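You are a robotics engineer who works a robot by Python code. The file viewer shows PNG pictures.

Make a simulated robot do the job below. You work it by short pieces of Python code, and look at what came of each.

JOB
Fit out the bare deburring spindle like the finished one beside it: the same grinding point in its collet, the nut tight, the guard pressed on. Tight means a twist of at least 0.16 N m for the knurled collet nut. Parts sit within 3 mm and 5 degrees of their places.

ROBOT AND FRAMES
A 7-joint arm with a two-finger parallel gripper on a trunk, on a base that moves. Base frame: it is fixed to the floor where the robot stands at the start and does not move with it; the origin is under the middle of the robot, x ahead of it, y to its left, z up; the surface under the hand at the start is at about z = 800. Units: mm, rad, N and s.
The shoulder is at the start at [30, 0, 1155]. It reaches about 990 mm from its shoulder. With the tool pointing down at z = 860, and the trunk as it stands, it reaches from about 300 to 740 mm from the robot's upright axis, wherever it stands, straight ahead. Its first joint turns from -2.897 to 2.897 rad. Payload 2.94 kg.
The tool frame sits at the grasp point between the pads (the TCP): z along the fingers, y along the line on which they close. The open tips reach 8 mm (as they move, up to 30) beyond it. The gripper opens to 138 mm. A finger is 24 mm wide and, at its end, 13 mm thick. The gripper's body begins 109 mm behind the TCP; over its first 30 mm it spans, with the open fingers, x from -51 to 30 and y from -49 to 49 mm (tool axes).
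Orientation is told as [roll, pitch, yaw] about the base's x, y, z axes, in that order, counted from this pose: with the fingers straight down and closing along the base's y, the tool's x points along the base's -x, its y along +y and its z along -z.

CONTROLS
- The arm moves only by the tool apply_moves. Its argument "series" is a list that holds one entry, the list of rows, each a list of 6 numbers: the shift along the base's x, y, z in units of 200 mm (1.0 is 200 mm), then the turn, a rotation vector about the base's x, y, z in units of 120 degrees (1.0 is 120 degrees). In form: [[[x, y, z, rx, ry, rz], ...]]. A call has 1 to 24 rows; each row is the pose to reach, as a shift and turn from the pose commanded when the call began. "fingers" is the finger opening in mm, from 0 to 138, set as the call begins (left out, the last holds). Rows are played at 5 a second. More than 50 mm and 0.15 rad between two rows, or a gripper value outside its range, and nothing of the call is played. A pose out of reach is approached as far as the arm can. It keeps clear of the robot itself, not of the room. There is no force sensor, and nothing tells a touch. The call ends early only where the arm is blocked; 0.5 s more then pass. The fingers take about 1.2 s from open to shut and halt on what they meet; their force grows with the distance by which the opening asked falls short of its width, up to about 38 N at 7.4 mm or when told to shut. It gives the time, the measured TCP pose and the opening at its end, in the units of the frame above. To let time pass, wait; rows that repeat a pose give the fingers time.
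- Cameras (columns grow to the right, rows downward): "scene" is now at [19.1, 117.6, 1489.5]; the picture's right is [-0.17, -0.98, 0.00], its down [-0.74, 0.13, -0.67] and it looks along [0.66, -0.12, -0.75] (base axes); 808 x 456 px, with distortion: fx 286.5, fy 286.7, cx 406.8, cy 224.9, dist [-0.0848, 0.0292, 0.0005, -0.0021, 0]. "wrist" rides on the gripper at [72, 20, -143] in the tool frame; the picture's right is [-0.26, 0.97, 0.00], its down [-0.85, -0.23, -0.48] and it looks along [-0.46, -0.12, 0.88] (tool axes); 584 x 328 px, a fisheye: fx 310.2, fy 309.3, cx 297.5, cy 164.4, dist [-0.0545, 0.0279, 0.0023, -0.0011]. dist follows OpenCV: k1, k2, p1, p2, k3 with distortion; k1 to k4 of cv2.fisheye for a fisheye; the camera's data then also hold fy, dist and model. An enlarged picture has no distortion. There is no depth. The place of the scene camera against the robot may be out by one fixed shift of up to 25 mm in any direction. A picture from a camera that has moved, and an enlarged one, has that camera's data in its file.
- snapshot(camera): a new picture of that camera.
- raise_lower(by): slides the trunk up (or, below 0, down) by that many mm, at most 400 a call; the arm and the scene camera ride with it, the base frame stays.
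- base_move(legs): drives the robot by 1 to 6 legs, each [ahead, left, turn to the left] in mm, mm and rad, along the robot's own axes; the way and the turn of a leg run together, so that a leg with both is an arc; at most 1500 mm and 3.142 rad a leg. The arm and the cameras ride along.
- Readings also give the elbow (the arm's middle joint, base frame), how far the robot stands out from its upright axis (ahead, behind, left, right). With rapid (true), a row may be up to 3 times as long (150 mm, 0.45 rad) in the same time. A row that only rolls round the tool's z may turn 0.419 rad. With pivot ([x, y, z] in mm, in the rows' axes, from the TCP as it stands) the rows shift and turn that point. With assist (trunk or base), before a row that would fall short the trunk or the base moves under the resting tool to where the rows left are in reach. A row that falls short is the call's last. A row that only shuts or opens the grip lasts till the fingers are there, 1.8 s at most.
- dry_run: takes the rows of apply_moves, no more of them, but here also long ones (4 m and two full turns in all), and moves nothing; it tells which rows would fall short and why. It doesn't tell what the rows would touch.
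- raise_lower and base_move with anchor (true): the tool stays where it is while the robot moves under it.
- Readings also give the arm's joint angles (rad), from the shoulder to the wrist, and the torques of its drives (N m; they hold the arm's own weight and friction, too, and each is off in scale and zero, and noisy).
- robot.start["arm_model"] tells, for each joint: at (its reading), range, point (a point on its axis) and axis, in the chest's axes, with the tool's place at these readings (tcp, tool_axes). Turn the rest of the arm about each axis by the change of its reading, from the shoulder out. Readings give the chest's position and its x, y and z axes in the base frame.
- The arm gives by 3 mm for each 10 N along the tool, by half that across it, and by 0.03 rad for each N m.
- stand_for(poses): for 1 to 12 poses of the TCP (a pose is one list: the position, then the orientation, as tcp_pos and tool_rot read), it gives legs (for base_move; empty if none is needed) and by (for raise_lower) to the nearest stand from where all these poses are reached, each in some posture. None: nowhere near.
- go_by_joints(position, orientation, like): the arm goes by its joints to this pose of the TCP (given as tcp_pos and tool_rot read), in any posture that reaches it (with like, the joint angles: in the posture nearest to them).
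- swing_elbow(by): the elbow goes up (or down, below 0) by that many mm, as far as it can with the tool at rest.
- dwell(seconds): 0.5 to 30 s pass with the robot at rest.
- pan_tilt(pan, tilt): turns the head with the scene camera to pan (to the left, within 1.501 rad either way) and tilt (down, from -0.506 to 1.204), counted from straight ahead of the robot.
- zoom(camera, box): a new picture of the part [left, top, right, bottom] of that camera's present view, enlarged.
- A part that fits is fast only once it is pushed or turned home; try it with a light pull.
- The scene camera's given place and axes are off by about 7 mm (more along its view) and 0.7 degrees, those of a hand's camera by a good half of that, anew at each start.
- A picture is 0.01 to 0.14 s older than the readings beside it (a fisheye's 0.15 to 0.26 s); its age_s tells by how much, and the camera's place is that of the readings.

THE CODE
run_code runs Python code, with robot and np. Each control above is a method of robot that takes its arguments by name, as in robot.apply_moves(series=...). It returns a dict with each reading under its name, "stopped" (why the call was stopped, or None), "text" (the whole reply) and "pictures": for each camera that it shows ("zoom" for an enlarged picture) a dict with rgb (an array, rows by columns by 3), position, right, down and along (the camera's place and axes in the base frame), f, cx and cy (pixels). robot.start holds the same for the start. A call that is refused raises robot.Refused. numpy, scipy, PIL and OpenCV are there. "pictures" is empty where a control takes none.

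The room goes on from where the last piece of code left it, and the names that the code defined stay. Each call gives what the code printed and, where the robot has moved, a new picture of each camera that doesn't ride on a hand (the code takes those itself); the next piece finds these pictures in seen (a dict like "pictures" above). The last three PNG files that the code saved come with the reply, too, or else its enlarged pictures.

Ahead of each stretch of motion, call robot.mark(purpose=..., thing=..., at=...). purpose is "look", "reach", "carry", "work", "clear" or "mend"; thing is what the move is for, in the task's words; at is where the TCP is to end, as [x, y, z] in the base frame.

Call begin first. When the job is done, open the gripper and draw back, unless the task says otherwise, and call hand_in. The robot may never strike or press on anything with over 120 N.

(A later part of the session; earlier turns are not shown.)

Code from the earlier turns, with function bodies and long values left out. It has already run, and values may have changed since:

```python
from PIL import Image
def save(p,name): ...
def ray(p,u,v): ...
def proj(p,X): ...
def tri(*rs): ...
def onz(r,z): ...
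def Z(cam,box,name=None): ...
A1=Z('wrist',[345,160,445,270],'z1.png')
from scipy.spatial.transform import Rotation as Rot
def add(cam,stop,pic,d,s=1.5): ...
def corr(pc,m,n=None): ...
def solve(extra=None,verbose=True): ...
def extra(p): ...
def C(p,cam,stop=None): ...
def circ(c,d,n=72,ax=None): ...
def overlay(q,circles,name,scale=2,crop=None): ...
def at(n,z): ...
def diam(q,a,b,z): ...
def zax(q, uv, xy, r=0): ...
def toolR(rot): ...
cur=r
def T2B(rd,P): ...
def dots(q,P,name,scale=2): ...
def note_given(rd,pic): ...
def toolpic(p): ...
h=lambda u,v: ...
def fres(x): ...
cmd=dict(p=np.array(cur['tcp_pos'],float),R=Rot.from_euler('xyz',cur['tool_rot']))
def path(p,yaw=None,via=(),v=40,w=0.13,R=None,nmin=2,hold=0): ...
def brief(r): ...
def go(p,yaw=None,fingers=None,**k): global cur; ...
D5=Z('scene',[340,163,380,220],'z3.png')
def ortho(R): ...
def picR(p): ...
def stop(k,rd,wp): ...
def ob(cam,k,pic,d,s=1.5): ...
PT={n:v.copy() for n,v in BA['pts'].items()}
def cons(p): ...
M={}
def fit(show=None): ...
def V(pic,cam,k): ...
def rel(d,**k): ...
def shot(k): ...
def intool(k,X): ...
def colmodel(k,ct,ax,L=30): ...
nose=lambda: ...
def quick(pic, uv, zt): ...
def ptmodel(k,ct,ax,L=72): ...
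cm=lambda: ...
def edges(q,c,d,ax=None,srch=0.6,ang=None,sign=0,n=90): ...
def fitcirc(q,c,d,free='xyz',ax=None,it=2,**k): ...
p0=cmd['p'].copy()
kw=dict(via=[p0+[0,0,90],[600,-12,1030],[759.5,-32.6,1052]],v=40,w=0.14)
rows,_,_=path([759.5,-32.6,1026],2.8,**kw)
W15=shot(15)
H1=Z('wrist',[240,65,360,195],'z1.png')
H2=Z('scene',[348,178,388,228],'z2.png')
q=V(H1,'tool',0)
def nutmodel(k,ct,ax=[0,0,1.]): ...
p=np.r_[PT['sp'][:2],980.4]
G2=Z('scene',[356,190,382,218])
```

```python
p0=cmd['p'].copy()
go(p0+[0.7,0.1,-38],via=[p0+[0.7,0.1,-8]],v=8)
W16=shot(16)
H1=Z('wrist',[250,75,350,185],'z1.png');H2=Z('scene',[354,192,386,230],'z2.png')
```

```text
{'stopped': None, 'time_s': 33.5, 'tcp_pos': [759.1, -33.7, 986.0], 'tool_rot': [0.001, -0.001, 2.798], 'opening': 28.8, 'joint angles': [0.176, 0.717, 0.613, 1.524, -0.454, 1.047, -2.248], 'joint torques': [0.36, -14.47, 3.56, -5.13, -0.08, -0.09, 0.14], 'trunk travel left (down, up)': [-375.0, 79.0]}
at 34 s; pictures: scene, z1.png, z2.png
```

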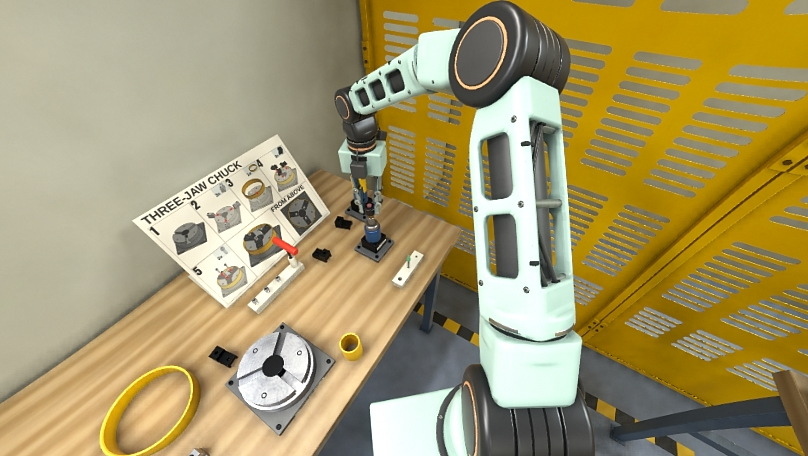

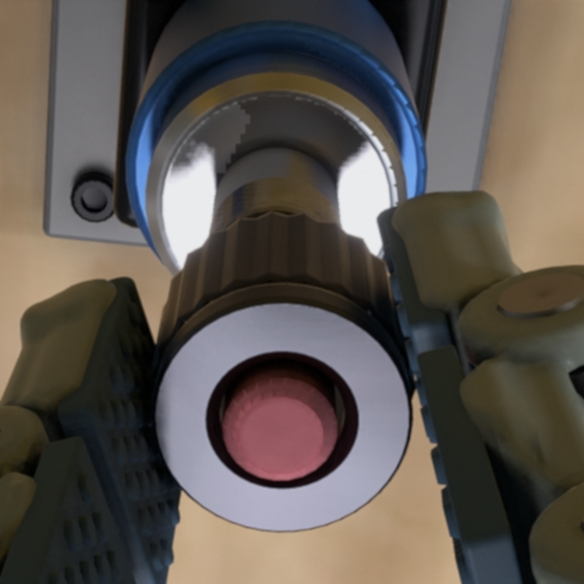

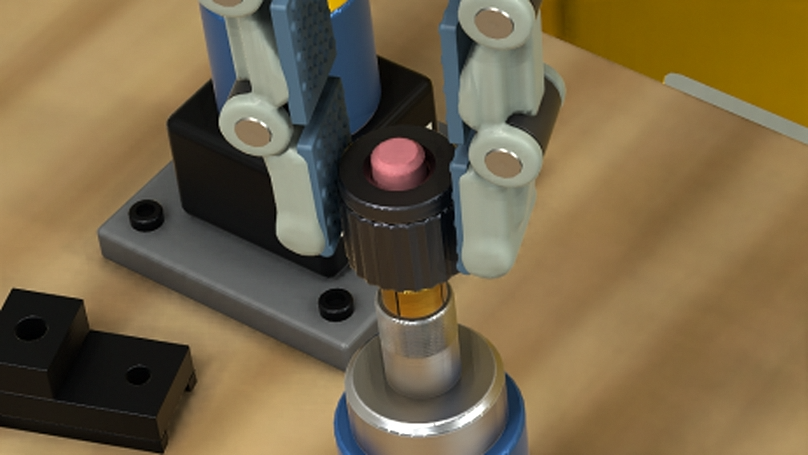

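```python
print(quick(H1,(280,434),5.6))
p0=cmd['p'].copy()
go(p0+[0.4,0.3,-22],via=[p0+[0.4,0.3,-6]],v=6)
W17=shot(17)
H1=Z('wrist',[250,85,350,195],'z1.png');H2=Z('scene',[354,196,386,234],'z2.png')
q=V(H1,'tool',0);print(fitcirc(q,[-0.4,0,8.8],27.2,ang=[(160,200),(200,340)]))
print(cmd['p'])
```

```text
[-0.33 -0.18  5.6 ]
{'stopped': None, 'time_s': 35.2, 'tcp_pos': [762.1, -33.4, 964.9], 'tool_rot': [0.003, 0.0, 2.798], 'opening': 28.8, 'joint angles': [0.164, 0.747, 0.595, 1.538, -0.473, 1.004, -2.231], 'joint torques': [0.2, -13.41, 4.18, -5.11, 0.34, 0.05, 0.09], 'trunk travel left (down, up)': [-375.0, 79.0]}
(array([-1.72, -0.4 , 11.57]), 27.2, 45, 0.028)
[760.6 -32.2 966. ]
at 35 s; pictures: scene, z1.png, z2.png
```

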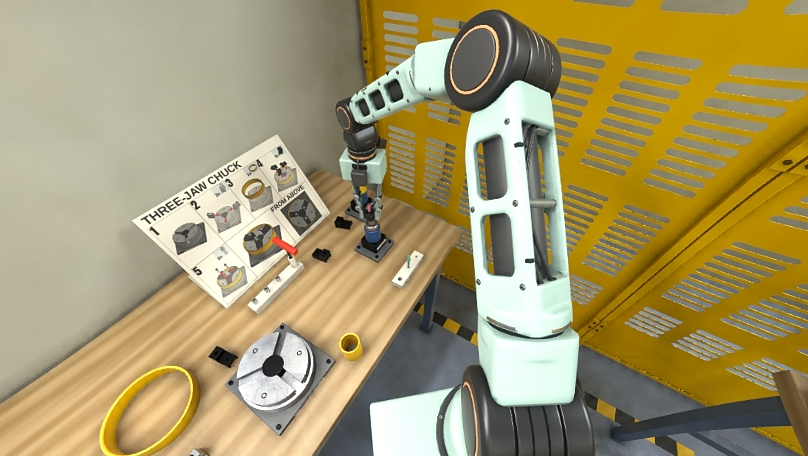

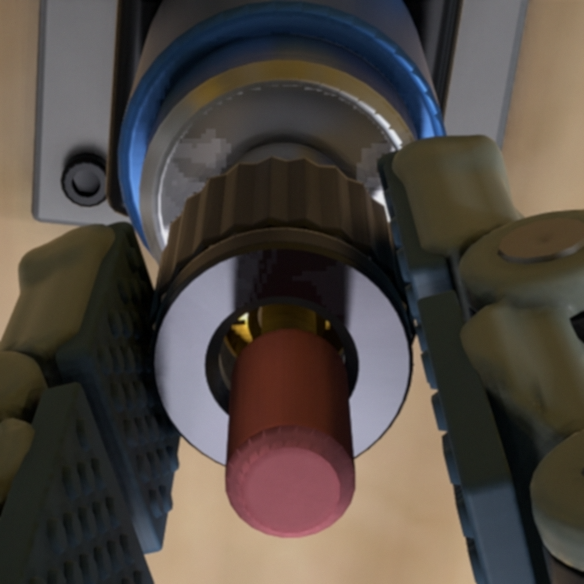

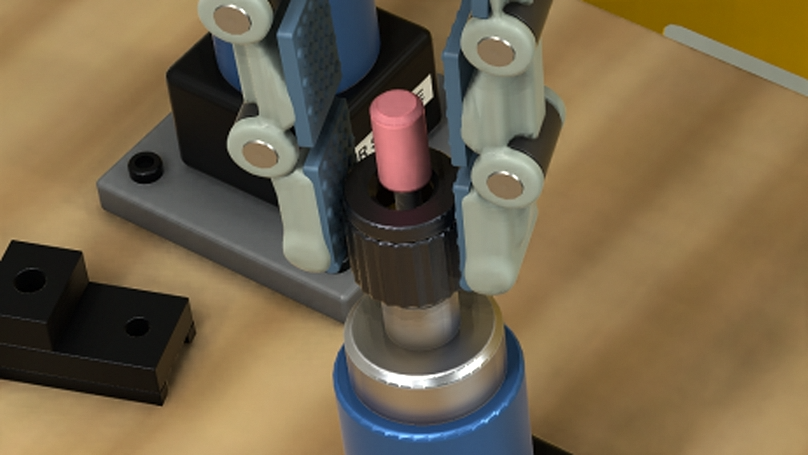

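```python
def nutov(k,z,name='z1.png'):
    G=Z('scene',[358,200,382,226]);xy=PT['sp'][:2]+[0,-0.1]
    overlay(V(G,'scene',k),[(np.r_[xy,z],27.2),(np.r_[xy,z],16.2),(np.r_[xy,z-25],28.8),(np.r_[xy,980.4],8.5),(np.r_[xy,959],12)],name,scale=3,crop=(250,20,560,420));return G
G=nutov(17,956)
ref=PT['ptop2'][:2]
overlay(V(D5,'scene',2),[(np.r_[ref,948.5],27.2),(np.r_[ref,948.5],16.2),(np.r_[ref,954.3],45),(np.r_[ref,980.4],8.5),(np.r_[ref,959],12)],'z2.png',scale=6,crop=(310,20,460,170))
overlay(V(A1,'wrist',1),[(np.r_[ref,948.5],27.2),(np.r_[ref,948.5],16.2),(np.r_[ref,954.3],45),(np.r_[ref,980.4],8.5),(np.r_[ref,959],12)],'z3.png',scale=5,crop=(230,370,410,535))
```

```text
at 35 s; pictures: z1.png, z2.png, z3.png
```

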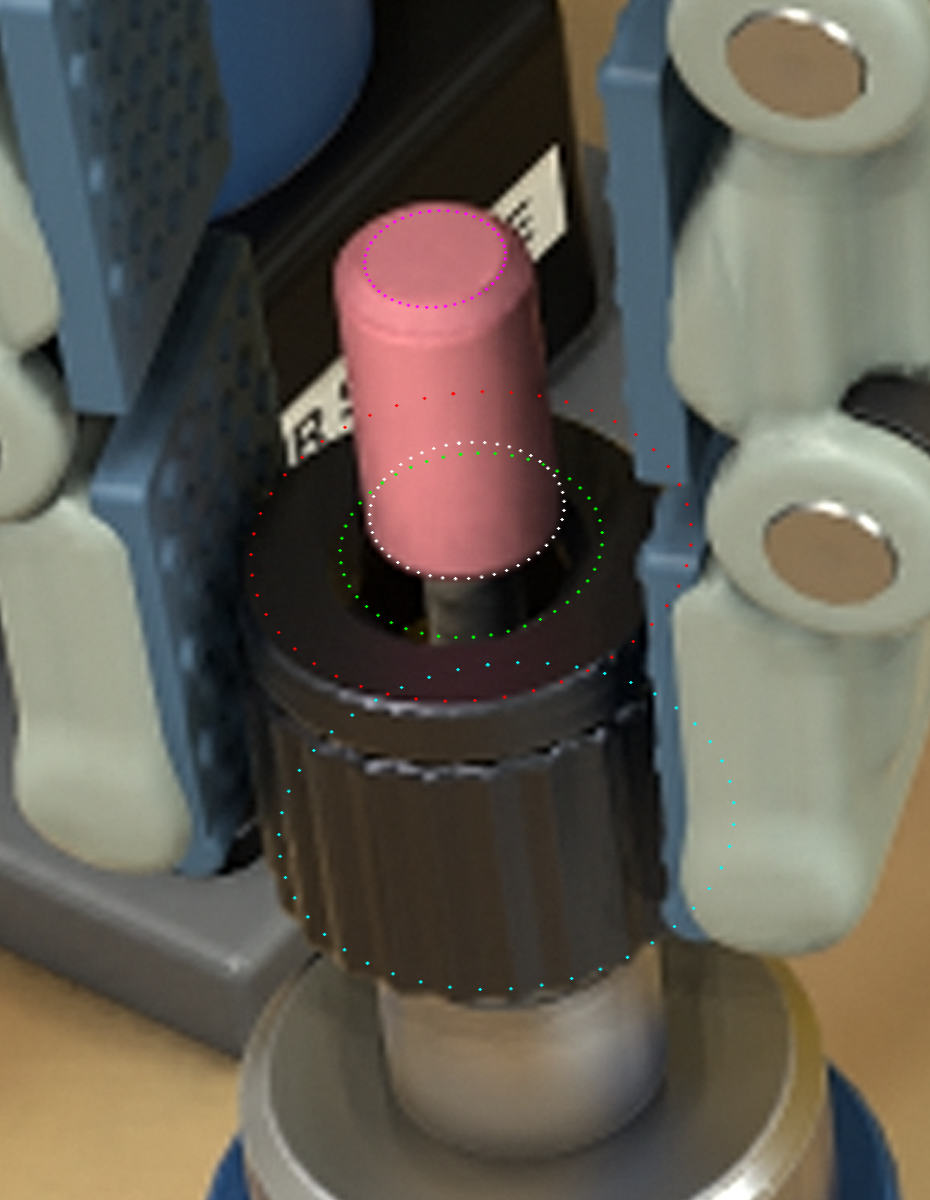

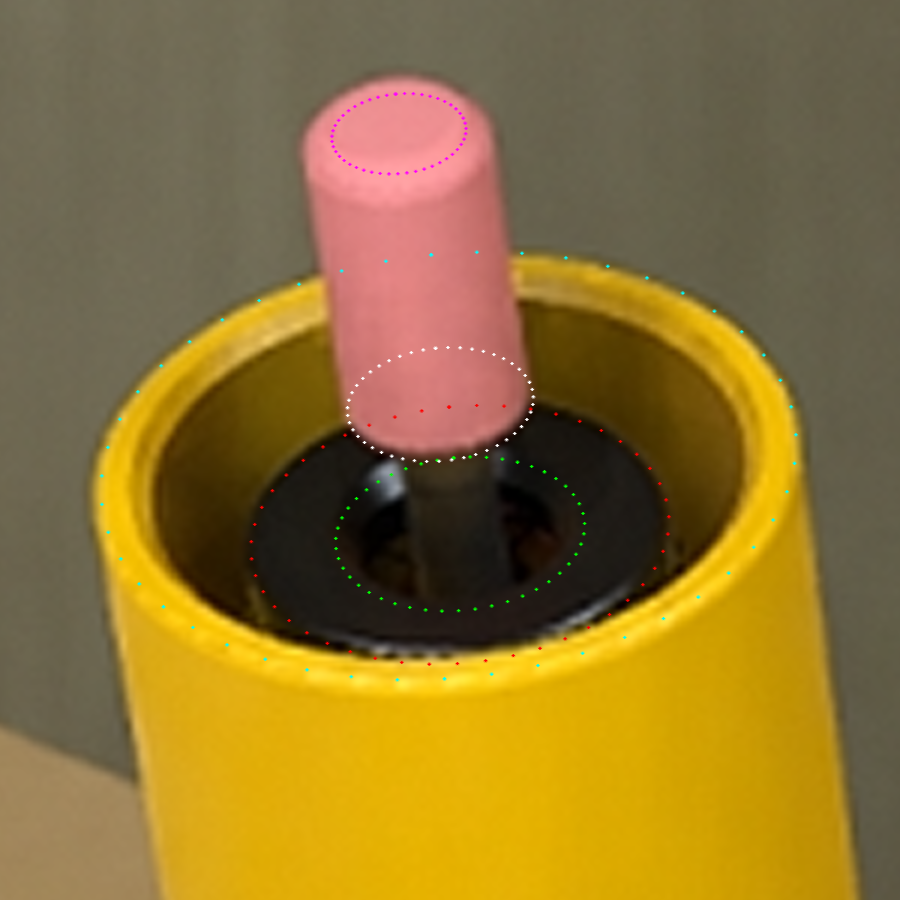

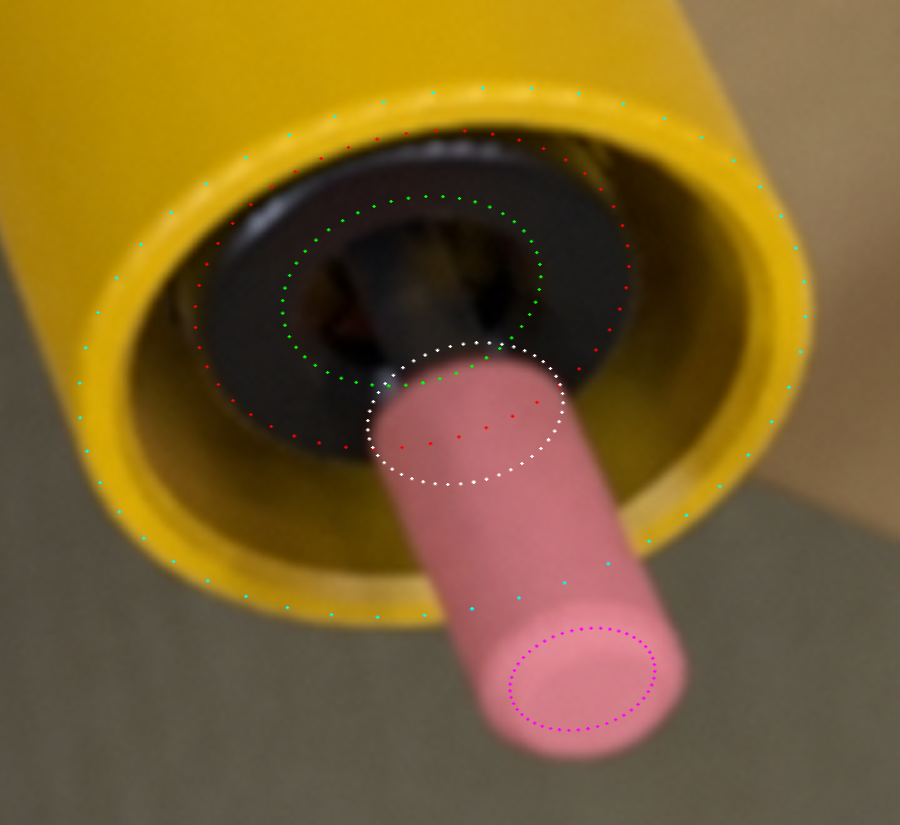

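```python
robot.mark(purpose='work',thing='collet nut',at=[760.5,-32.7,959])
rel([-0.3,0,-3.5],v=2)
W18=shot(18)
G=nutov(18,954)
H1=Z('wrist',[250,85,350,195],'z2.png')
```

```text
{'stopped': None, 'time_s': 35.8, 'tcp_pos': [762.0, -31.6, 961.6], 'tool_rot': [0.001, 0.0, 2.798], 'opening': 28.8, 'joint angles': [0.164, 0.752, 0.593, 1.536, -0.475, 1.002, -2.231], 'joint torques': [-1.07, -12.53, 4.0, -4.91, 0.35, -0.46, 0.13], 'trunk travel left (down, up)': [-375.0, 79.0]}
at 36 s; pictures: scene, z1.png, z2.png
```

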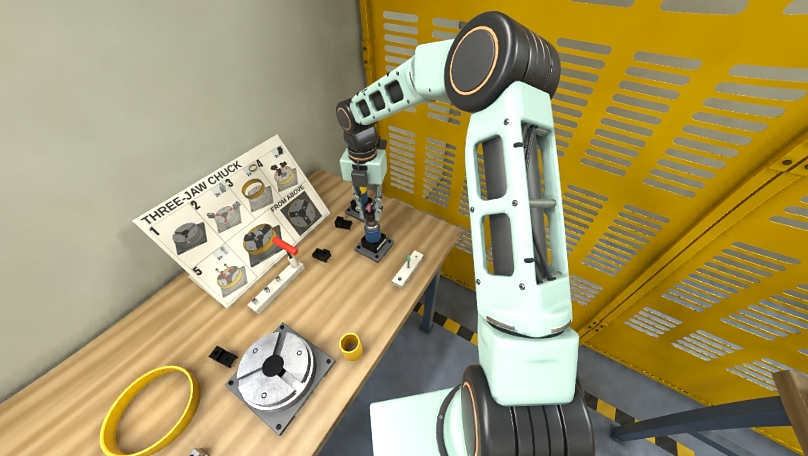

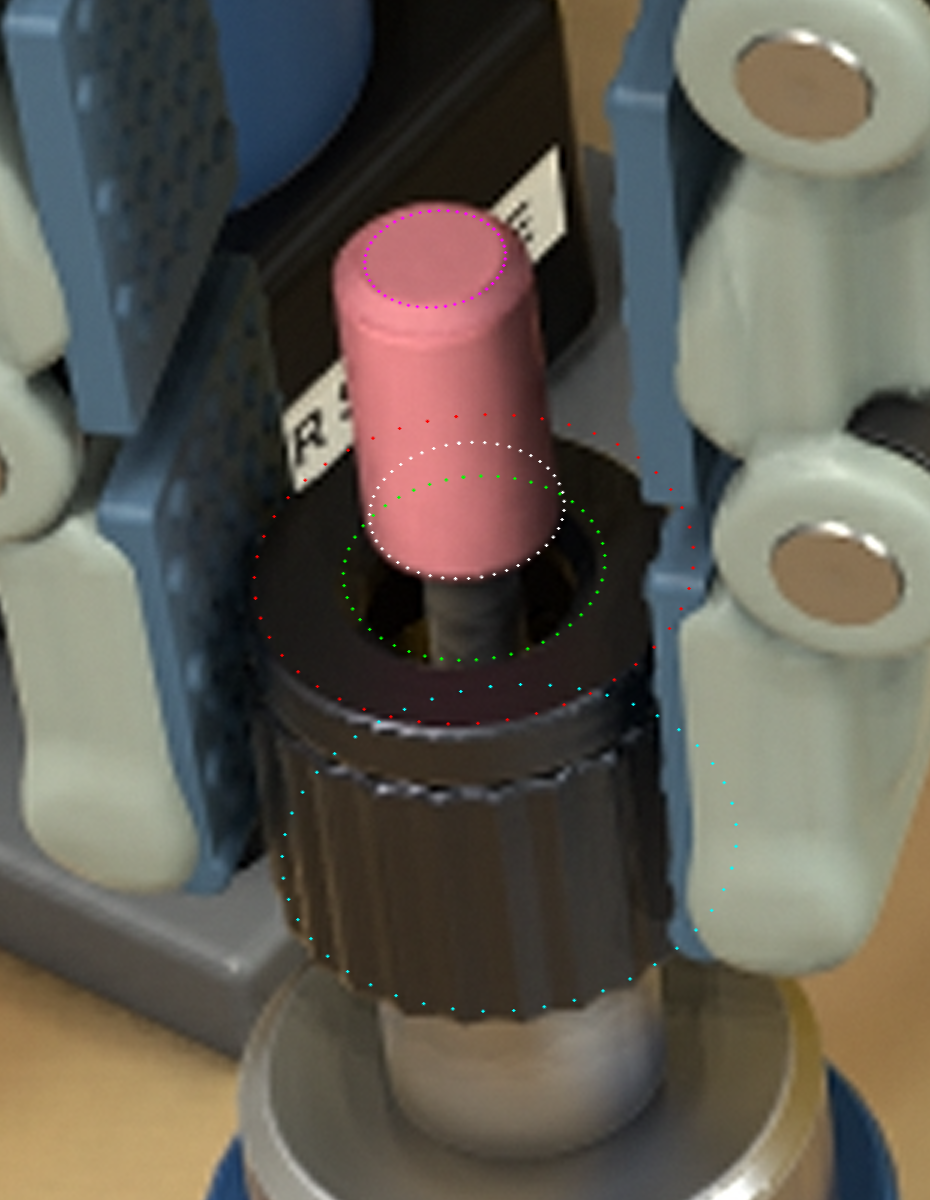

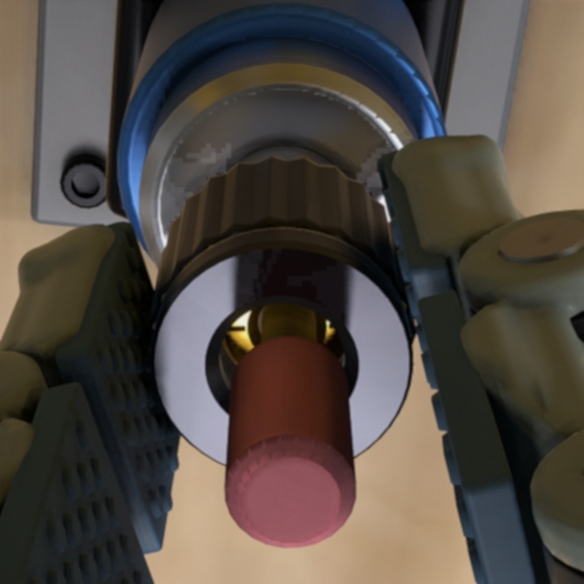

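```python
def roll(dpsi,dz=0,dxy=(0,0),w=0.3,fingers=None,pre=0):
    global cur
    for n in range(1,25):
        sp=np.minimum(np.minimum(np.arange(n)+1,n-np.arange(n)),3.);s=np.cumsum(sp)/sp.sum()
        if abs(dpsi)*sp.max()/sp.sum()<=w: break
    d=np.array([dxy[0],dxy[1],dz],float)
    rows=[[float(a) for a in np.r_[d/200,0,0,dpsi*t/np.radians(120)]] for t in np.r_[np.zeros(pre),s]]
    kw={} if fingers is None else dict(fingers=fingers)
    cur=robot.apply_moves(series=[rows],**kw);cmd.update(p=cmd['p']+d,R=Rot.from_euler('z',dpsi)*cmd['R']);brief(cur)
    if cur['stopped']: print(cur['text'])
roll(-4.8,dz=-1.2)
W19=shot(19)
G=nutov(19,952)
H1=Z('wrist',[250,85,350,195],'z2.png')
```

```text
{'stopped': None, 'time_s': 39.7, 'tcp_pos': [759.4, -33.4, 962.6], 'tool_rot': [-0.004, 0.004, -2.001], 'opening': 28.8, 'joint angles': [-0.565, 0.726, -0.492, 1.539, 0.394, 0.977, 1.957], 'joint torques': [1.32, -13.36, -2.82, -3.93, -0.27, 0.05, 0.11], 'trunk travel left (down, up)': [-375.0, 79.0]}
at 40 s; pictures: scene, z1.png, z2.png
```

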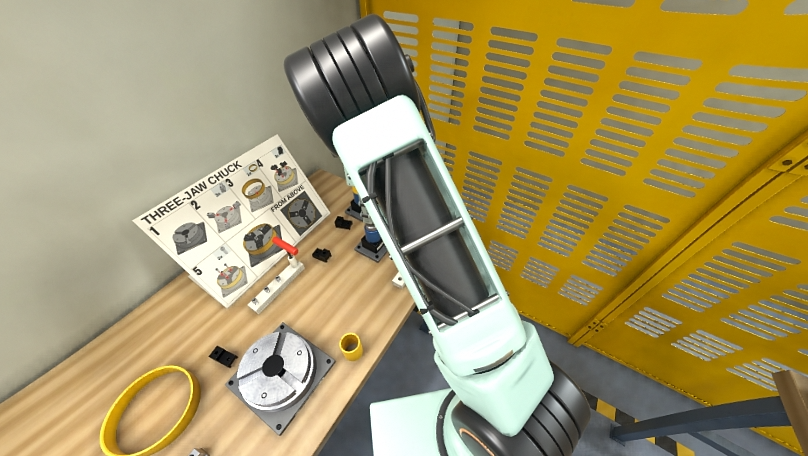

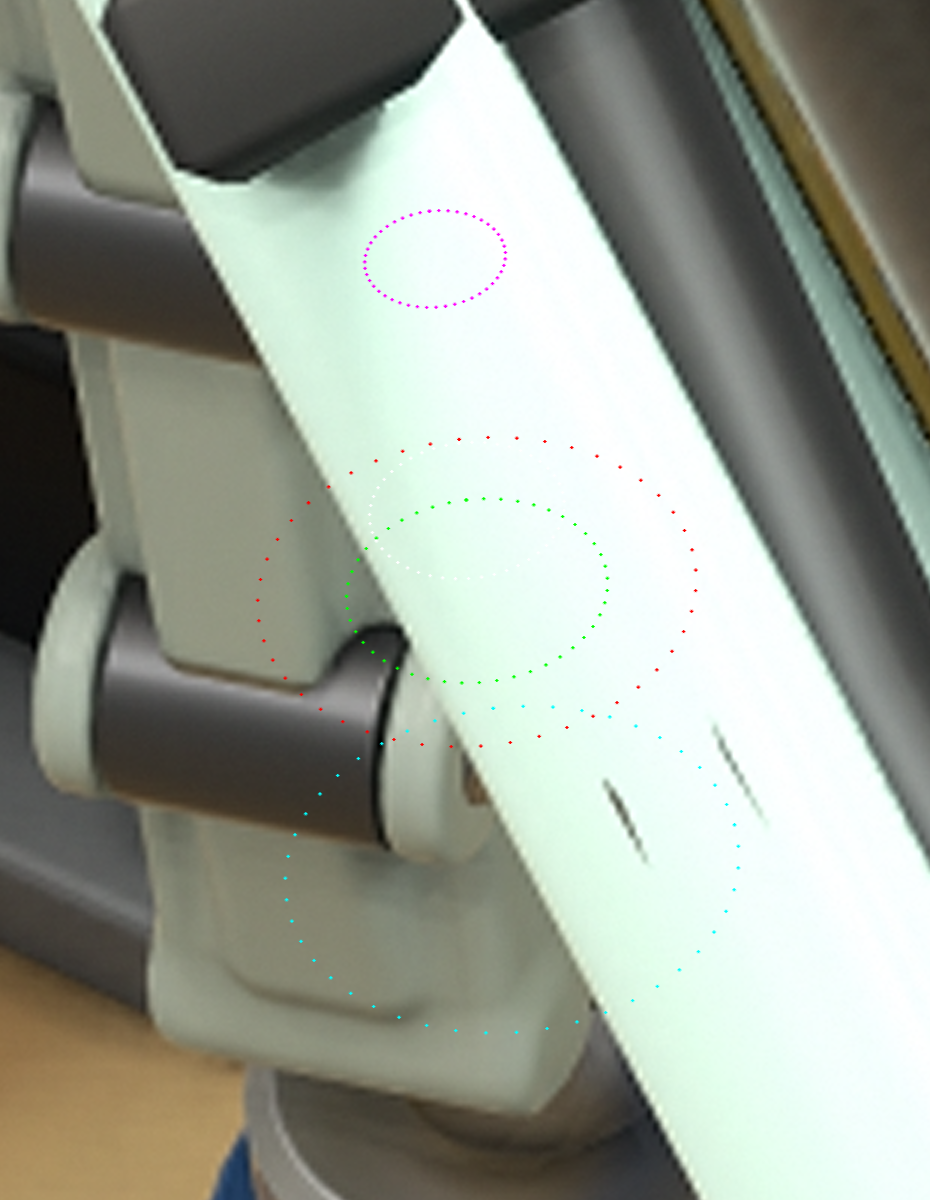

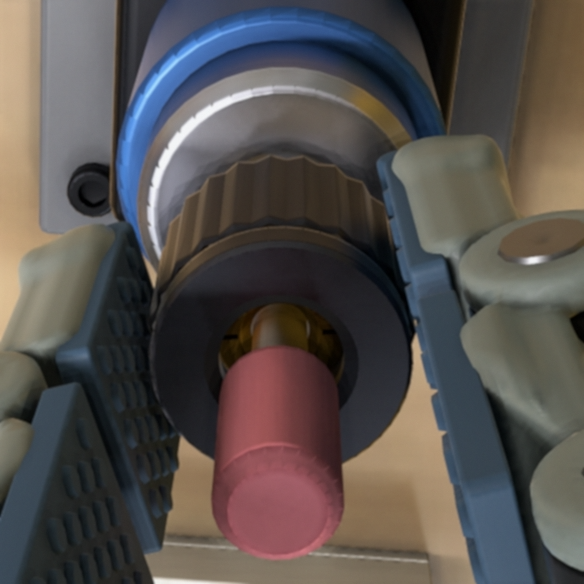

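```python
roll(4.8,dz=0.8,w=0.4,fingers=40,pre=1)
W20=shot(20)
G=nutov(20,952)
H1=Z('wrist',[250,85,350,195],'z2.png');print(cmd['p'])
```

```text
{'stopped': None, 'time_s': 43.4, 'tcp_pos': [760.6, -32.6, 961.7], 'tool_rot': [0.003, -0.004, 2.807], 'opening': 39.9, 'joint angles': [0.162, 0.752, 0.588, 1.539, -0.471, 0.998, -2.241], 'joint torques': [-0.02, -14.19, 2.92, -4.97, 0.02, -0.02, 0.13], 'trunk travel left (down, up)': [-375.0, 79.0]}
[760.3 -32.2 962.1]
at 43 s; pictures: scene, z1.png, z2.png
```

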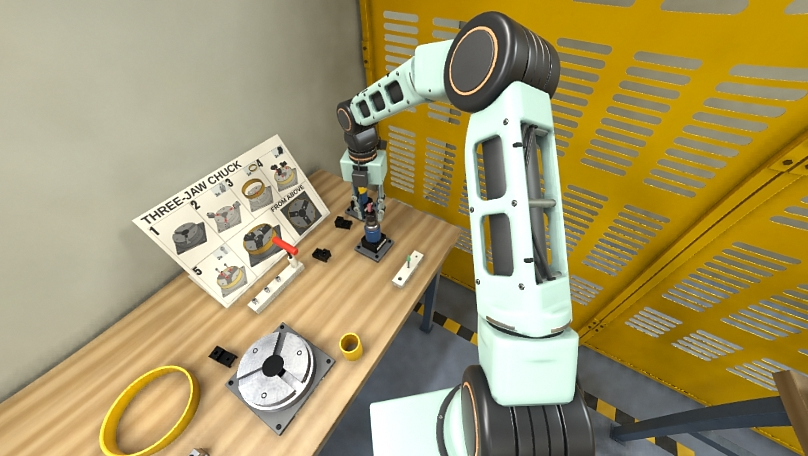

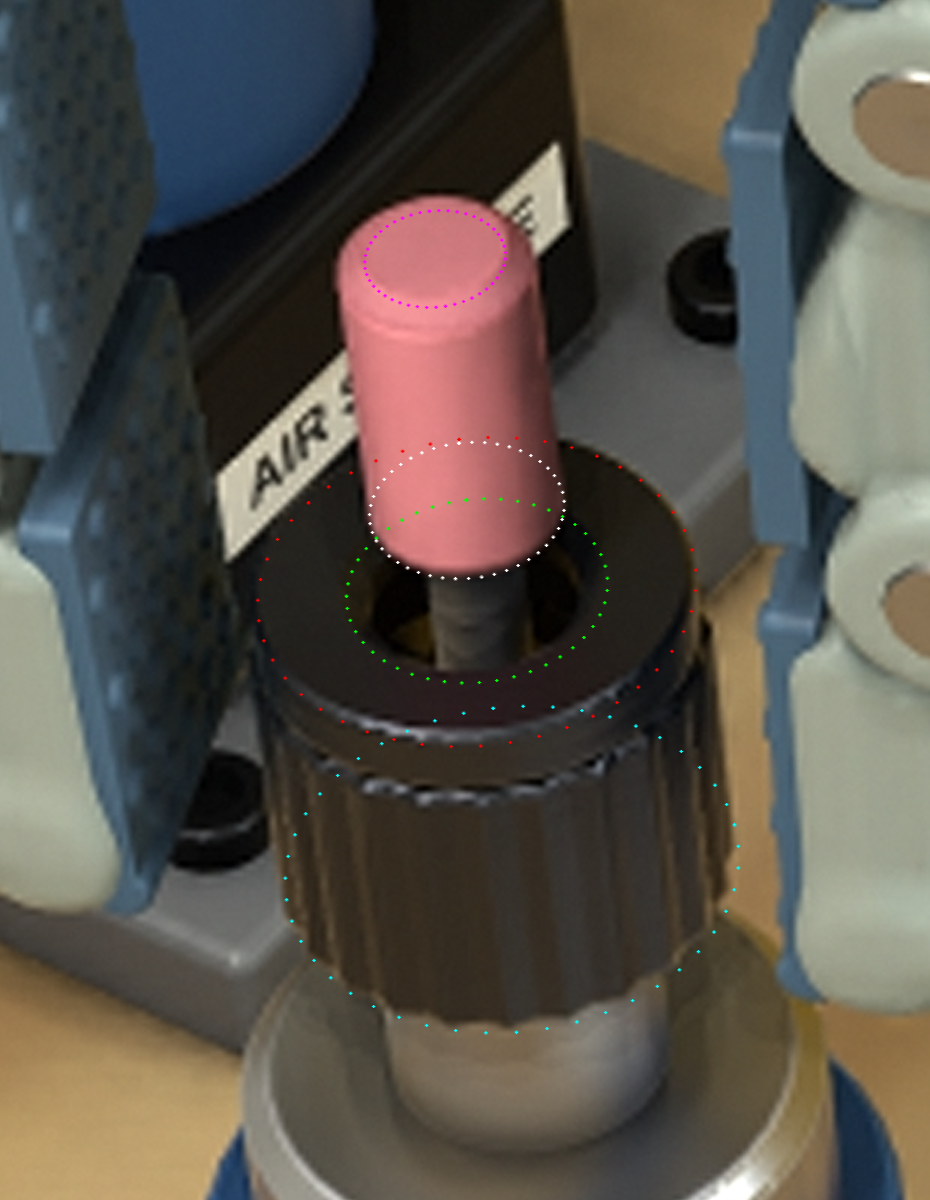

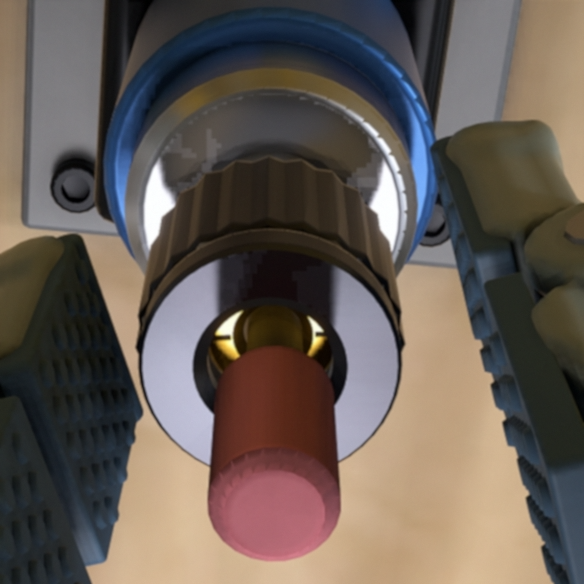

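```python
rel([0.1,0.4,0],fingers=24,nmin=1)
roll(-5.3,dz=-1.3,w=0.33)
W21=shot(21)
H1=Z('wrist',[250,85,350,195],'z2.png');print(cmd['p'])
```

```text
{'stopped': None, 'time_s': 44.6, 'tcp_pos': [760.1, -33.5, 961.6], 'tool_rot': [0.006, -0.002, 2.796], 'opening': 28.9, 'joint angles': [0.159, 0.752, 0.586, 1.538, -0.468, 1.0, -2.232], 'joint torques': [0.11, -14.84, 3.76, -5.51, 0.07, -0.09, 0.09], 'trunk travel left (down, up)': [-375.0, 79.0]}
{'stopped': None, 'time_s': 48.8, 'tcp_pos': [761.1, -33.8, 959.0], 'tool_rot': [0.002, 0.002, -2.508], 'opening': 28.9, 'joint angles': [-0.644, 0.756, -0.609, 1.546, 0.487, 0.993, 2.405], 'joint torques': [-1.51, -15.32, -2.02, -5.93, 0.84, 0.22, 0.18], 'trunk travel left (down, up)': [-375.0, 79.0]}
[760.4 -31.8 960.8]
at 49 s; pictures: scene, z2.png
```

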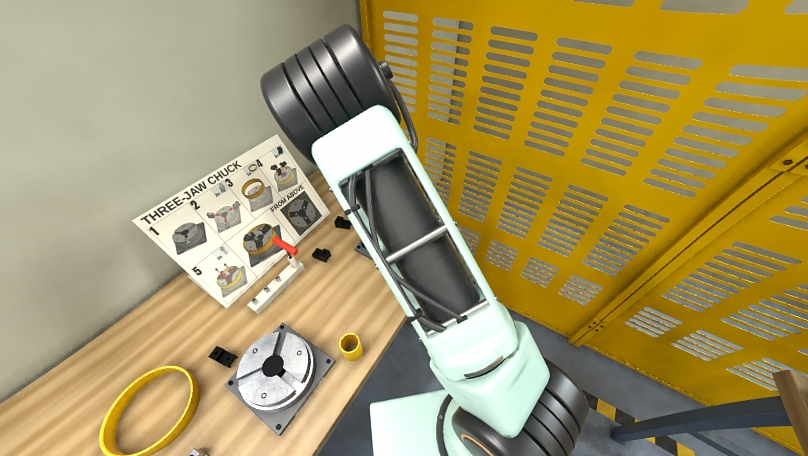

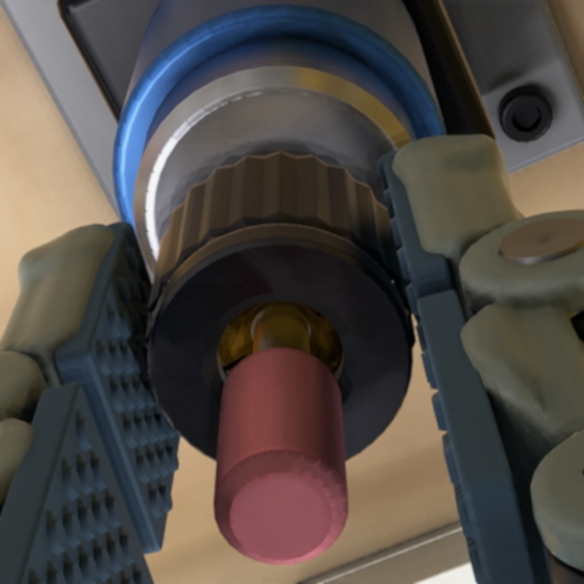

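```python
roll(5.5,dz=0.3,w=0.41,fingers=40,pre=1)
W22=shot(22)
G=nutov(22,952)
H1=Z('wrist',[250,85,350,195],'z2.png');print(cmd['p'])
```

```text
{'stopped': None, 'time_s': 53.3, 'tcp_pos': [761.6, -31.7, 959.7], 'tool_rot': [0.003, 0.001, 3.0], 'opening': 40.2, 'joint angles': [0.187, 0.766, 0.632, 1.539, -0.511, 1.005, -2.409], 'joint torques': [-0.1, -14.02, 3.56, -4.7, -0.01, -0.03, 0.11], 'trunk travel left (down, up)': [-375.0, 79.0]}
[760.4 -31.8 961.1]
at 53 s; pictures: scene, z1.png, z2.png
```

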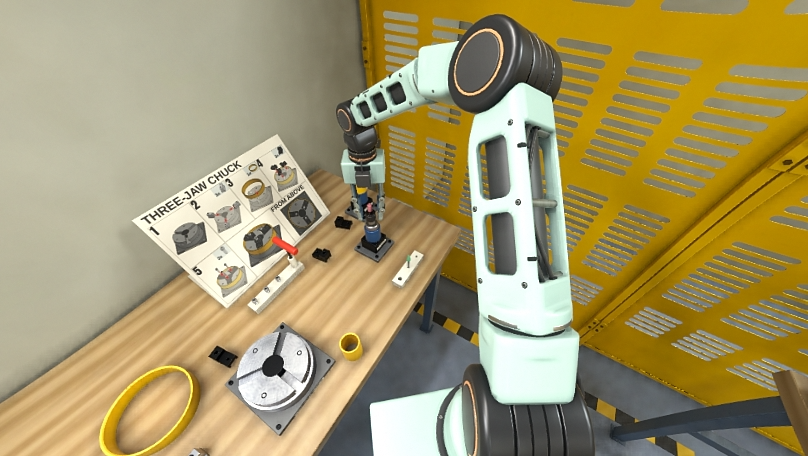

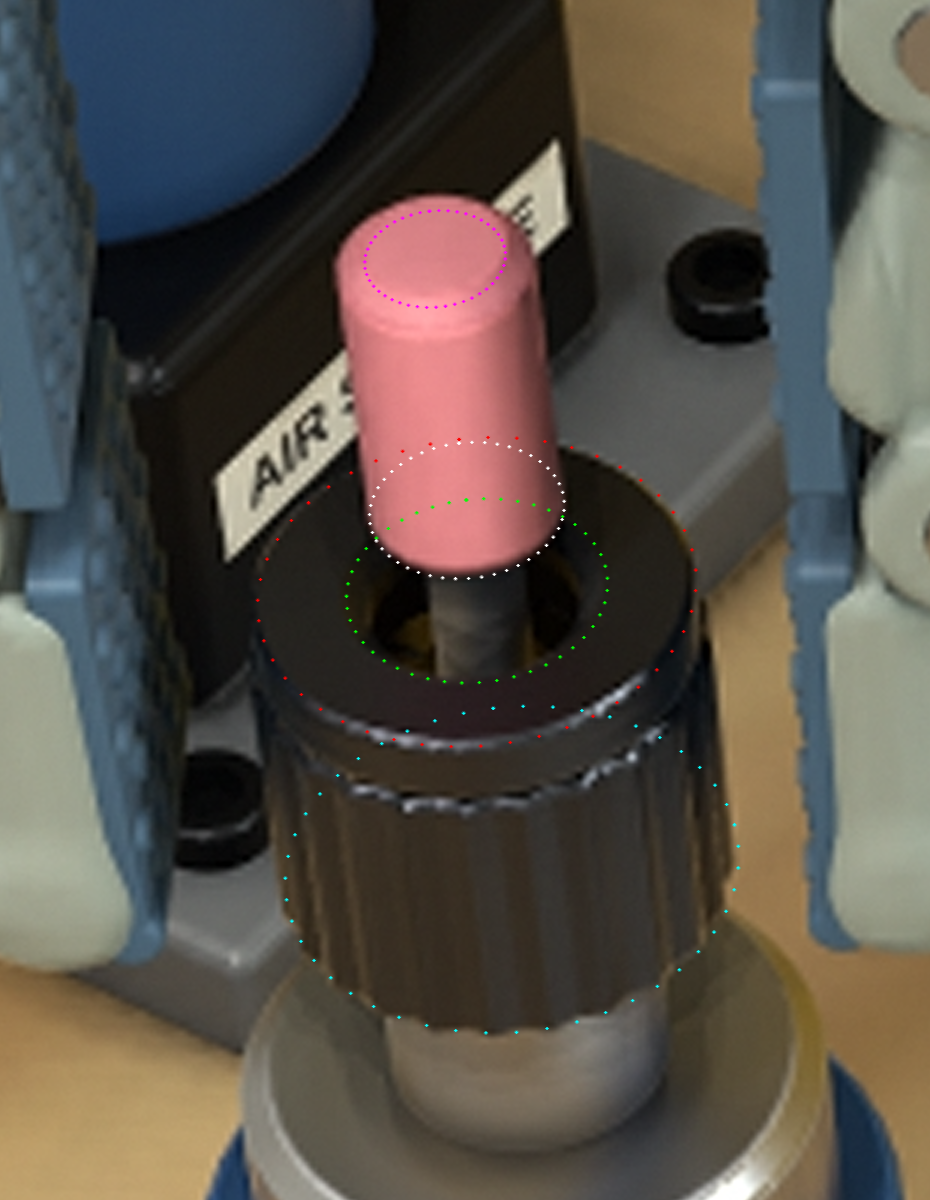

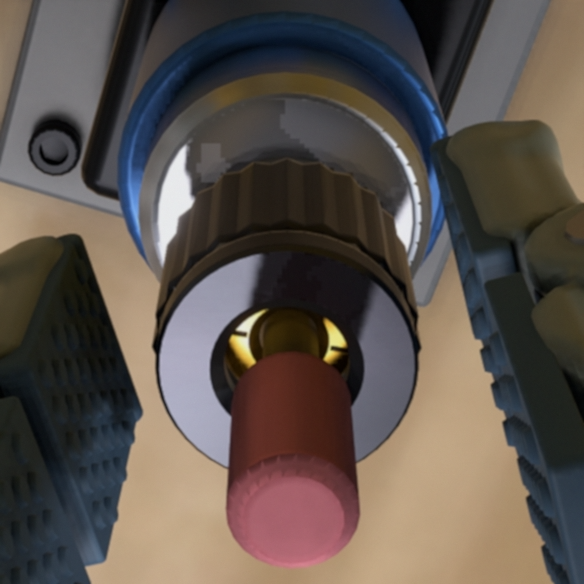

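```python
rel([0,-0.3,0],fingers=24,nmin=1)
H0=Z('wrist',[250,85,350,195],'z1.png')
roll(-5.5,dz=-1.2,w=0.35)
W23=shot(23)
H1=Z('wrist',[250,85,350,195],'z2.png');print(cmd['p'])
```

```text
{'stopped': None, 'time_s': 54.1, 'tcp_pos': [760.1, -33.1, 960.0], 'tool_rot': [0.005, 0.001, 3.0], 'opening': 28.6, 'joint angles': [0.185, 0.766, 0.63, 1.541, -0.511, 1.004, -2.407], 'joint torques': [-0.7, -13.76, 4.04, -5.4, 0.19, -0.41, 0.17], 'trunk travel left (down, up)': [-375.0, 79.0]}
{'stopped': None, 'time_s': 58.2, 'tcp_pos': [760.2, -32.2, 959.5], 'tool_rot': [-0.001, -0.005, -2.502], 'opening': 28.6, 'joint angles': [-0.644, 0.763, -0.611, 1.539, 0.487, 0.998, 2.398], 'joint torques': [-0.53, -14.17, -2.56, -4.32, 0.08, 0.45, 0.09], 'trunk travel left (down, up)': [-375.0, 79.0]}
[760.4 -32.1 959.9]
at 58 s; pictures: scene, z1.png, z2.png
```

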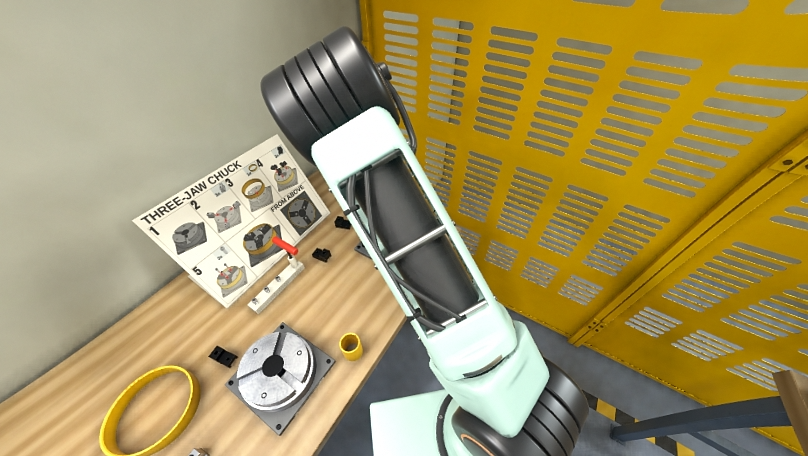

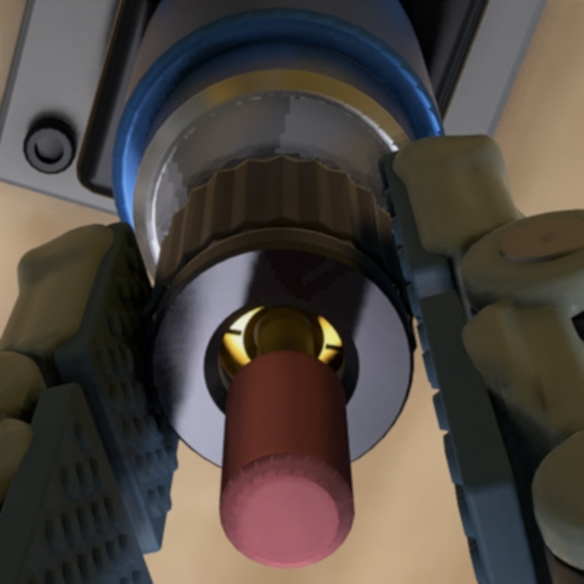

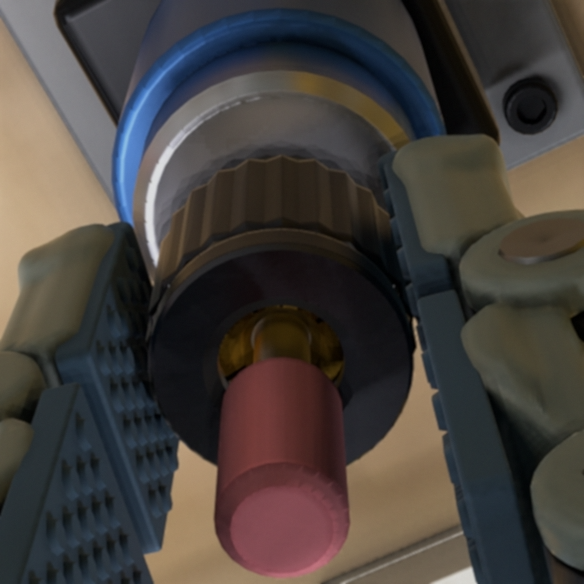

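```python
roll(5.5,dz=0.3,w=0.41,fingers=40,pre=1)
W24=shot(24)
G=nutov(24,951,'z3.png')
rel([0,0,0],fingers=24,nmin=1)
H0=Z('wrist',[250,85,350,195],'z1.png')
roll(-5.5,dz=-1.2,w=0.35)
W25=shot(25)
H1=Z('wrist',[250,85,350,195],'z2.png');print(cmd['p'])
```

```text
{'stopped': None, 'time_s': 62.3, 'tcp_pos': [760.0, -33.2, 959.8], 'tool_rot': [0.0, 0.003, 2.998], 'opening': 40.0, 'joint angles': [0.188, 0.764, 0.632, 1.546, -0.508, 0.998, -2.407], 'joint torques': [0.08, -13.7, 3.37, -4.82, 0.07, -0.04, 0.15], 'trunk travel left (down, up)': [-375.0, 79.0]}
{'stopped': None, 'time_s': 63.0, 'tcp_pos': [760.0, -33.5, 959.7], 'tool_rot': [0.002, 0.003, 2.998], 'opening': 28.8, 'joint angles': [0.187, 0.766, 0.63, 1.545, -0.51, 1.0, -2.407], 'joint torques': [-1.15, -13.72, 4.38, -5.5, 0.24, -0.39, 0.16], 'trunk travel left (down, up)': [-375.0, 79.0]}
{'stopped': None, 'time_s': 67.0, 'tcp_pos': [758.8, -32.2, 957.7], 'tool_rot': [-0.004, 0.001, -2.508], 'opening': 28.8, 'joint angles': [-0.642, 0.763, -0.611, 1.545, 0.496, 0.995, 2.396], 'joint torques': [-1.26, -14.13, -2.12, -6.0, 0.7, -0.03, 0.13], 'trunk travel left (down, up)': [-375.0, 79.0]}
[760.4 -32.1 959. ]
at 67 s; pictures: scene, z3.png, z1.png, z2.png
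```

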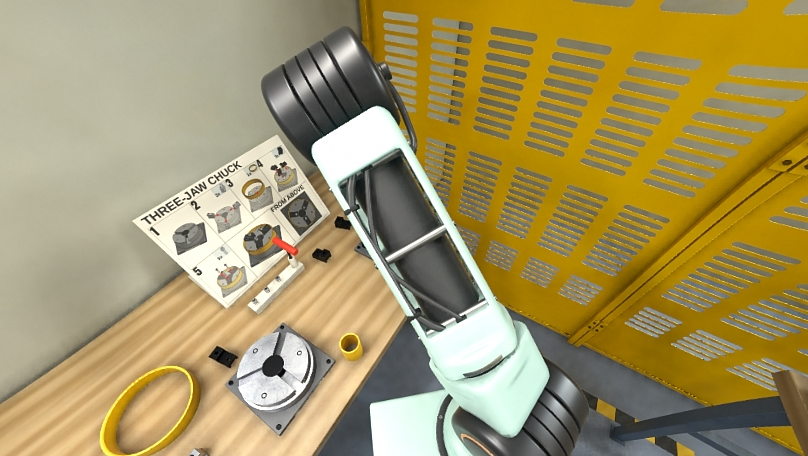

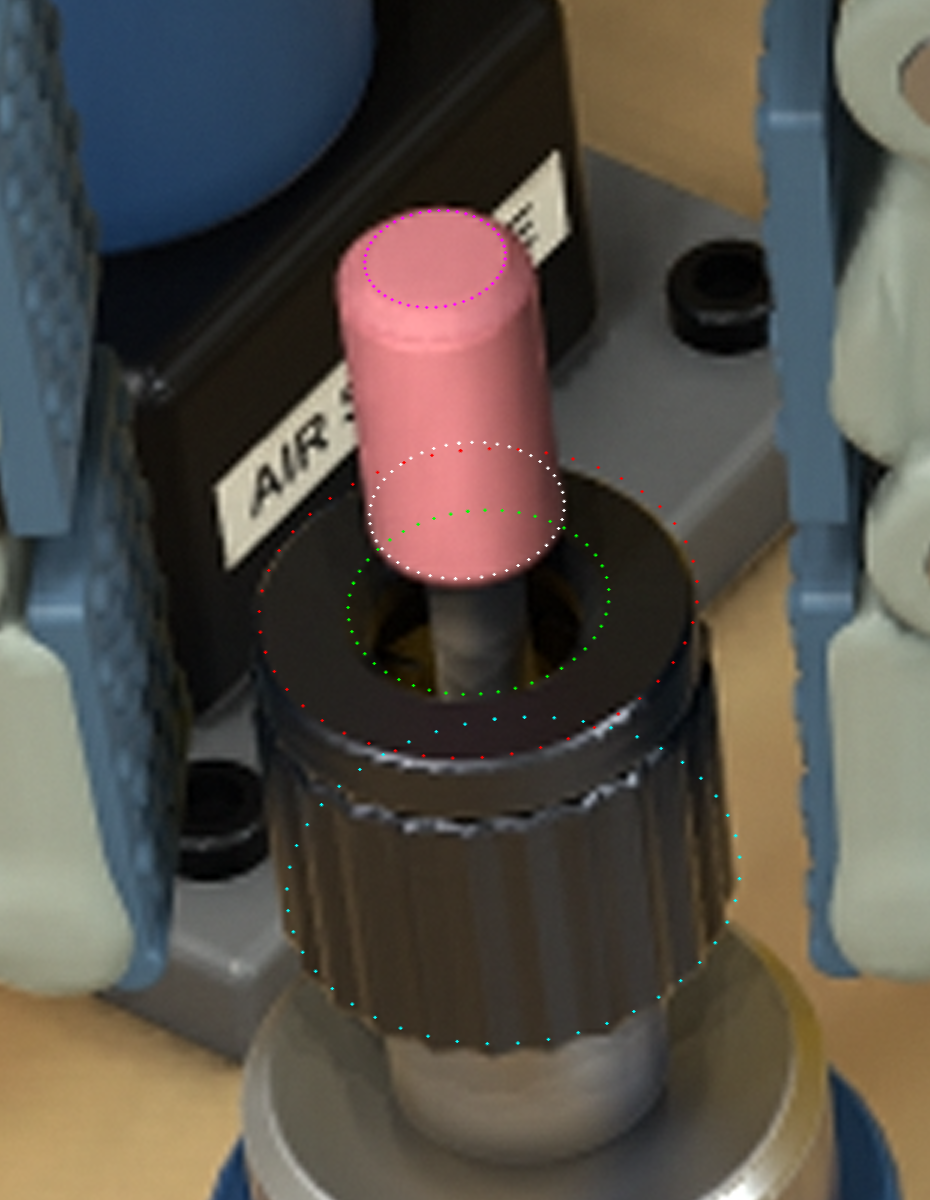

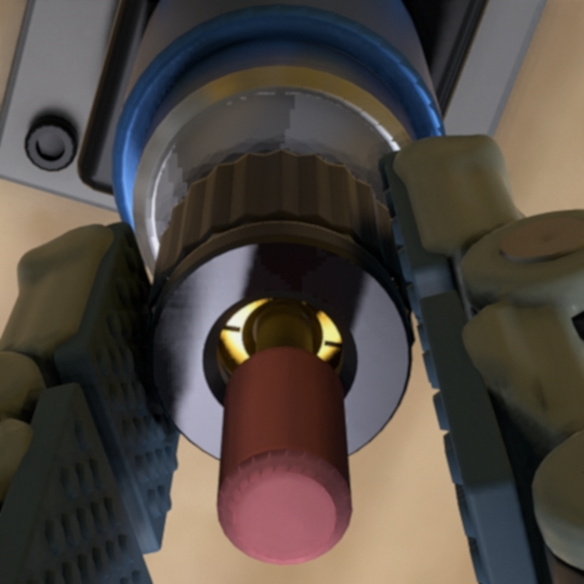

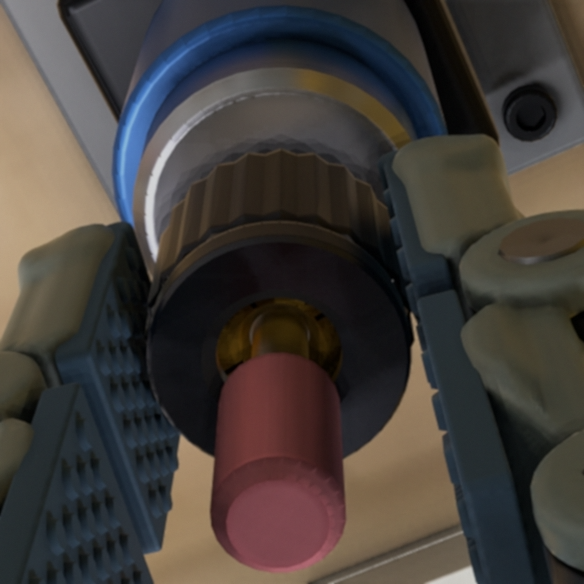

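```python
roll(5.3,dz=0.0,w=0.41,fingers=40,pre=1)
W26=shot(26)
G=nutov(26,950,'z3.png')
rel([0,0,0],fingers=24,nmin=1)
H0=Z('wrist',[250,85,350,195],'z1.png')
tot=0
for i in range(4):
    roll(-1.3,dz=-0.3,w=0.35);tot+=1.3
    if abs(cur['joint torques'][6]-0.12)>0.12 or cur['stopped']: break
print(tot)
W27=shot(27)
H1=Z('wrist',[250,85,350,195],'z2.png');print(cmd['p'])
```

```text
{'stopped': None, 'time_s': 70.8, 'tcp_pos': [761.7, -32.2, 958.5], 'tool_rot': [0.004, 0.002, 2.805], 'opening': 39.9, 'joint angles': [0.157, 0.754, 0.583, 1.541, -0.473, 0.99, -2.238], 'joint torques': [0.33, -13.76, 3.47, -5.31, 0.09, 0.04, 0.16], 'trunk travel left (down, up)': [-375.0, 79.0]}
{'stopped': None, 'time_s': 71.6, 'tcp_pos': [761.6, -32.3, 958.4], 'tool_rot': [0.003, 0.001, 2.798], 'opening': 28.7, 'joint angles': [0.155, 0.754, 0.581, 1.541, -0.471, 0.99, -2.231], 'joint torques': [-0.39, -14.02, 3.88, -5.72, 0.34, -0.32, 0.12], 'trunk travel left (down, up)': [-375.0, 79.0]}
{'stopped': None, 'time_s': 73.2, 'tcp_pos': [759.7, -32.9, 958.2], 'tool_rot': [-0.002, 0.008, 1.502], 'opening': 28.7, 'joint angles': [-0.038, 0.693, 0.286, 1.545, -0.234, 0.937, -1.093], 'joint torques': [-2.02, -14.12, 3.71, -5.29, 0.86, -0.28, 0.11], 'trunk travel left (down, up)': [-375.0, 79.0]}
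{'stopped': None, 'time_s': 74.7, 'tcp_pos': [759.4, -32.4, 958.0], 'tool_rot': [-0.001, 0.006, 0.198], 'opening': 28.7, 'joint angles': [-0.241, 0.679, -0.009, 1.539, 0.005, 0.929, 0.037], 'joint torques': [-1.42, -14.4, 1.27, -5.53, 0.56, -0.39, 0.14], 'trunk travel left (down, up)': [-375.0, 79.0]}
{'stopped': None, 'time_s': 76.2, 'tcp_pos': [760.1, -32.0, 956.9], 'tool_rot': [-0.003, -0.003, -1.1], 'opening': 28.7, 'joint angles': [-0.45, 0.698, -0.305, 1.543, 0.236, 0.941, 1.173], 'joint torques': [-0.66, -14.18, -1.13, -6.22, 0.57, -0.29, 0.28], 'trunk travel left (down, up)': [-375.0, 79.0]}
3.9000000000000004
[760.4 -32.1 958.1]
at 76 s; pictures: scene, z3.png, z1.png, z2.png
```

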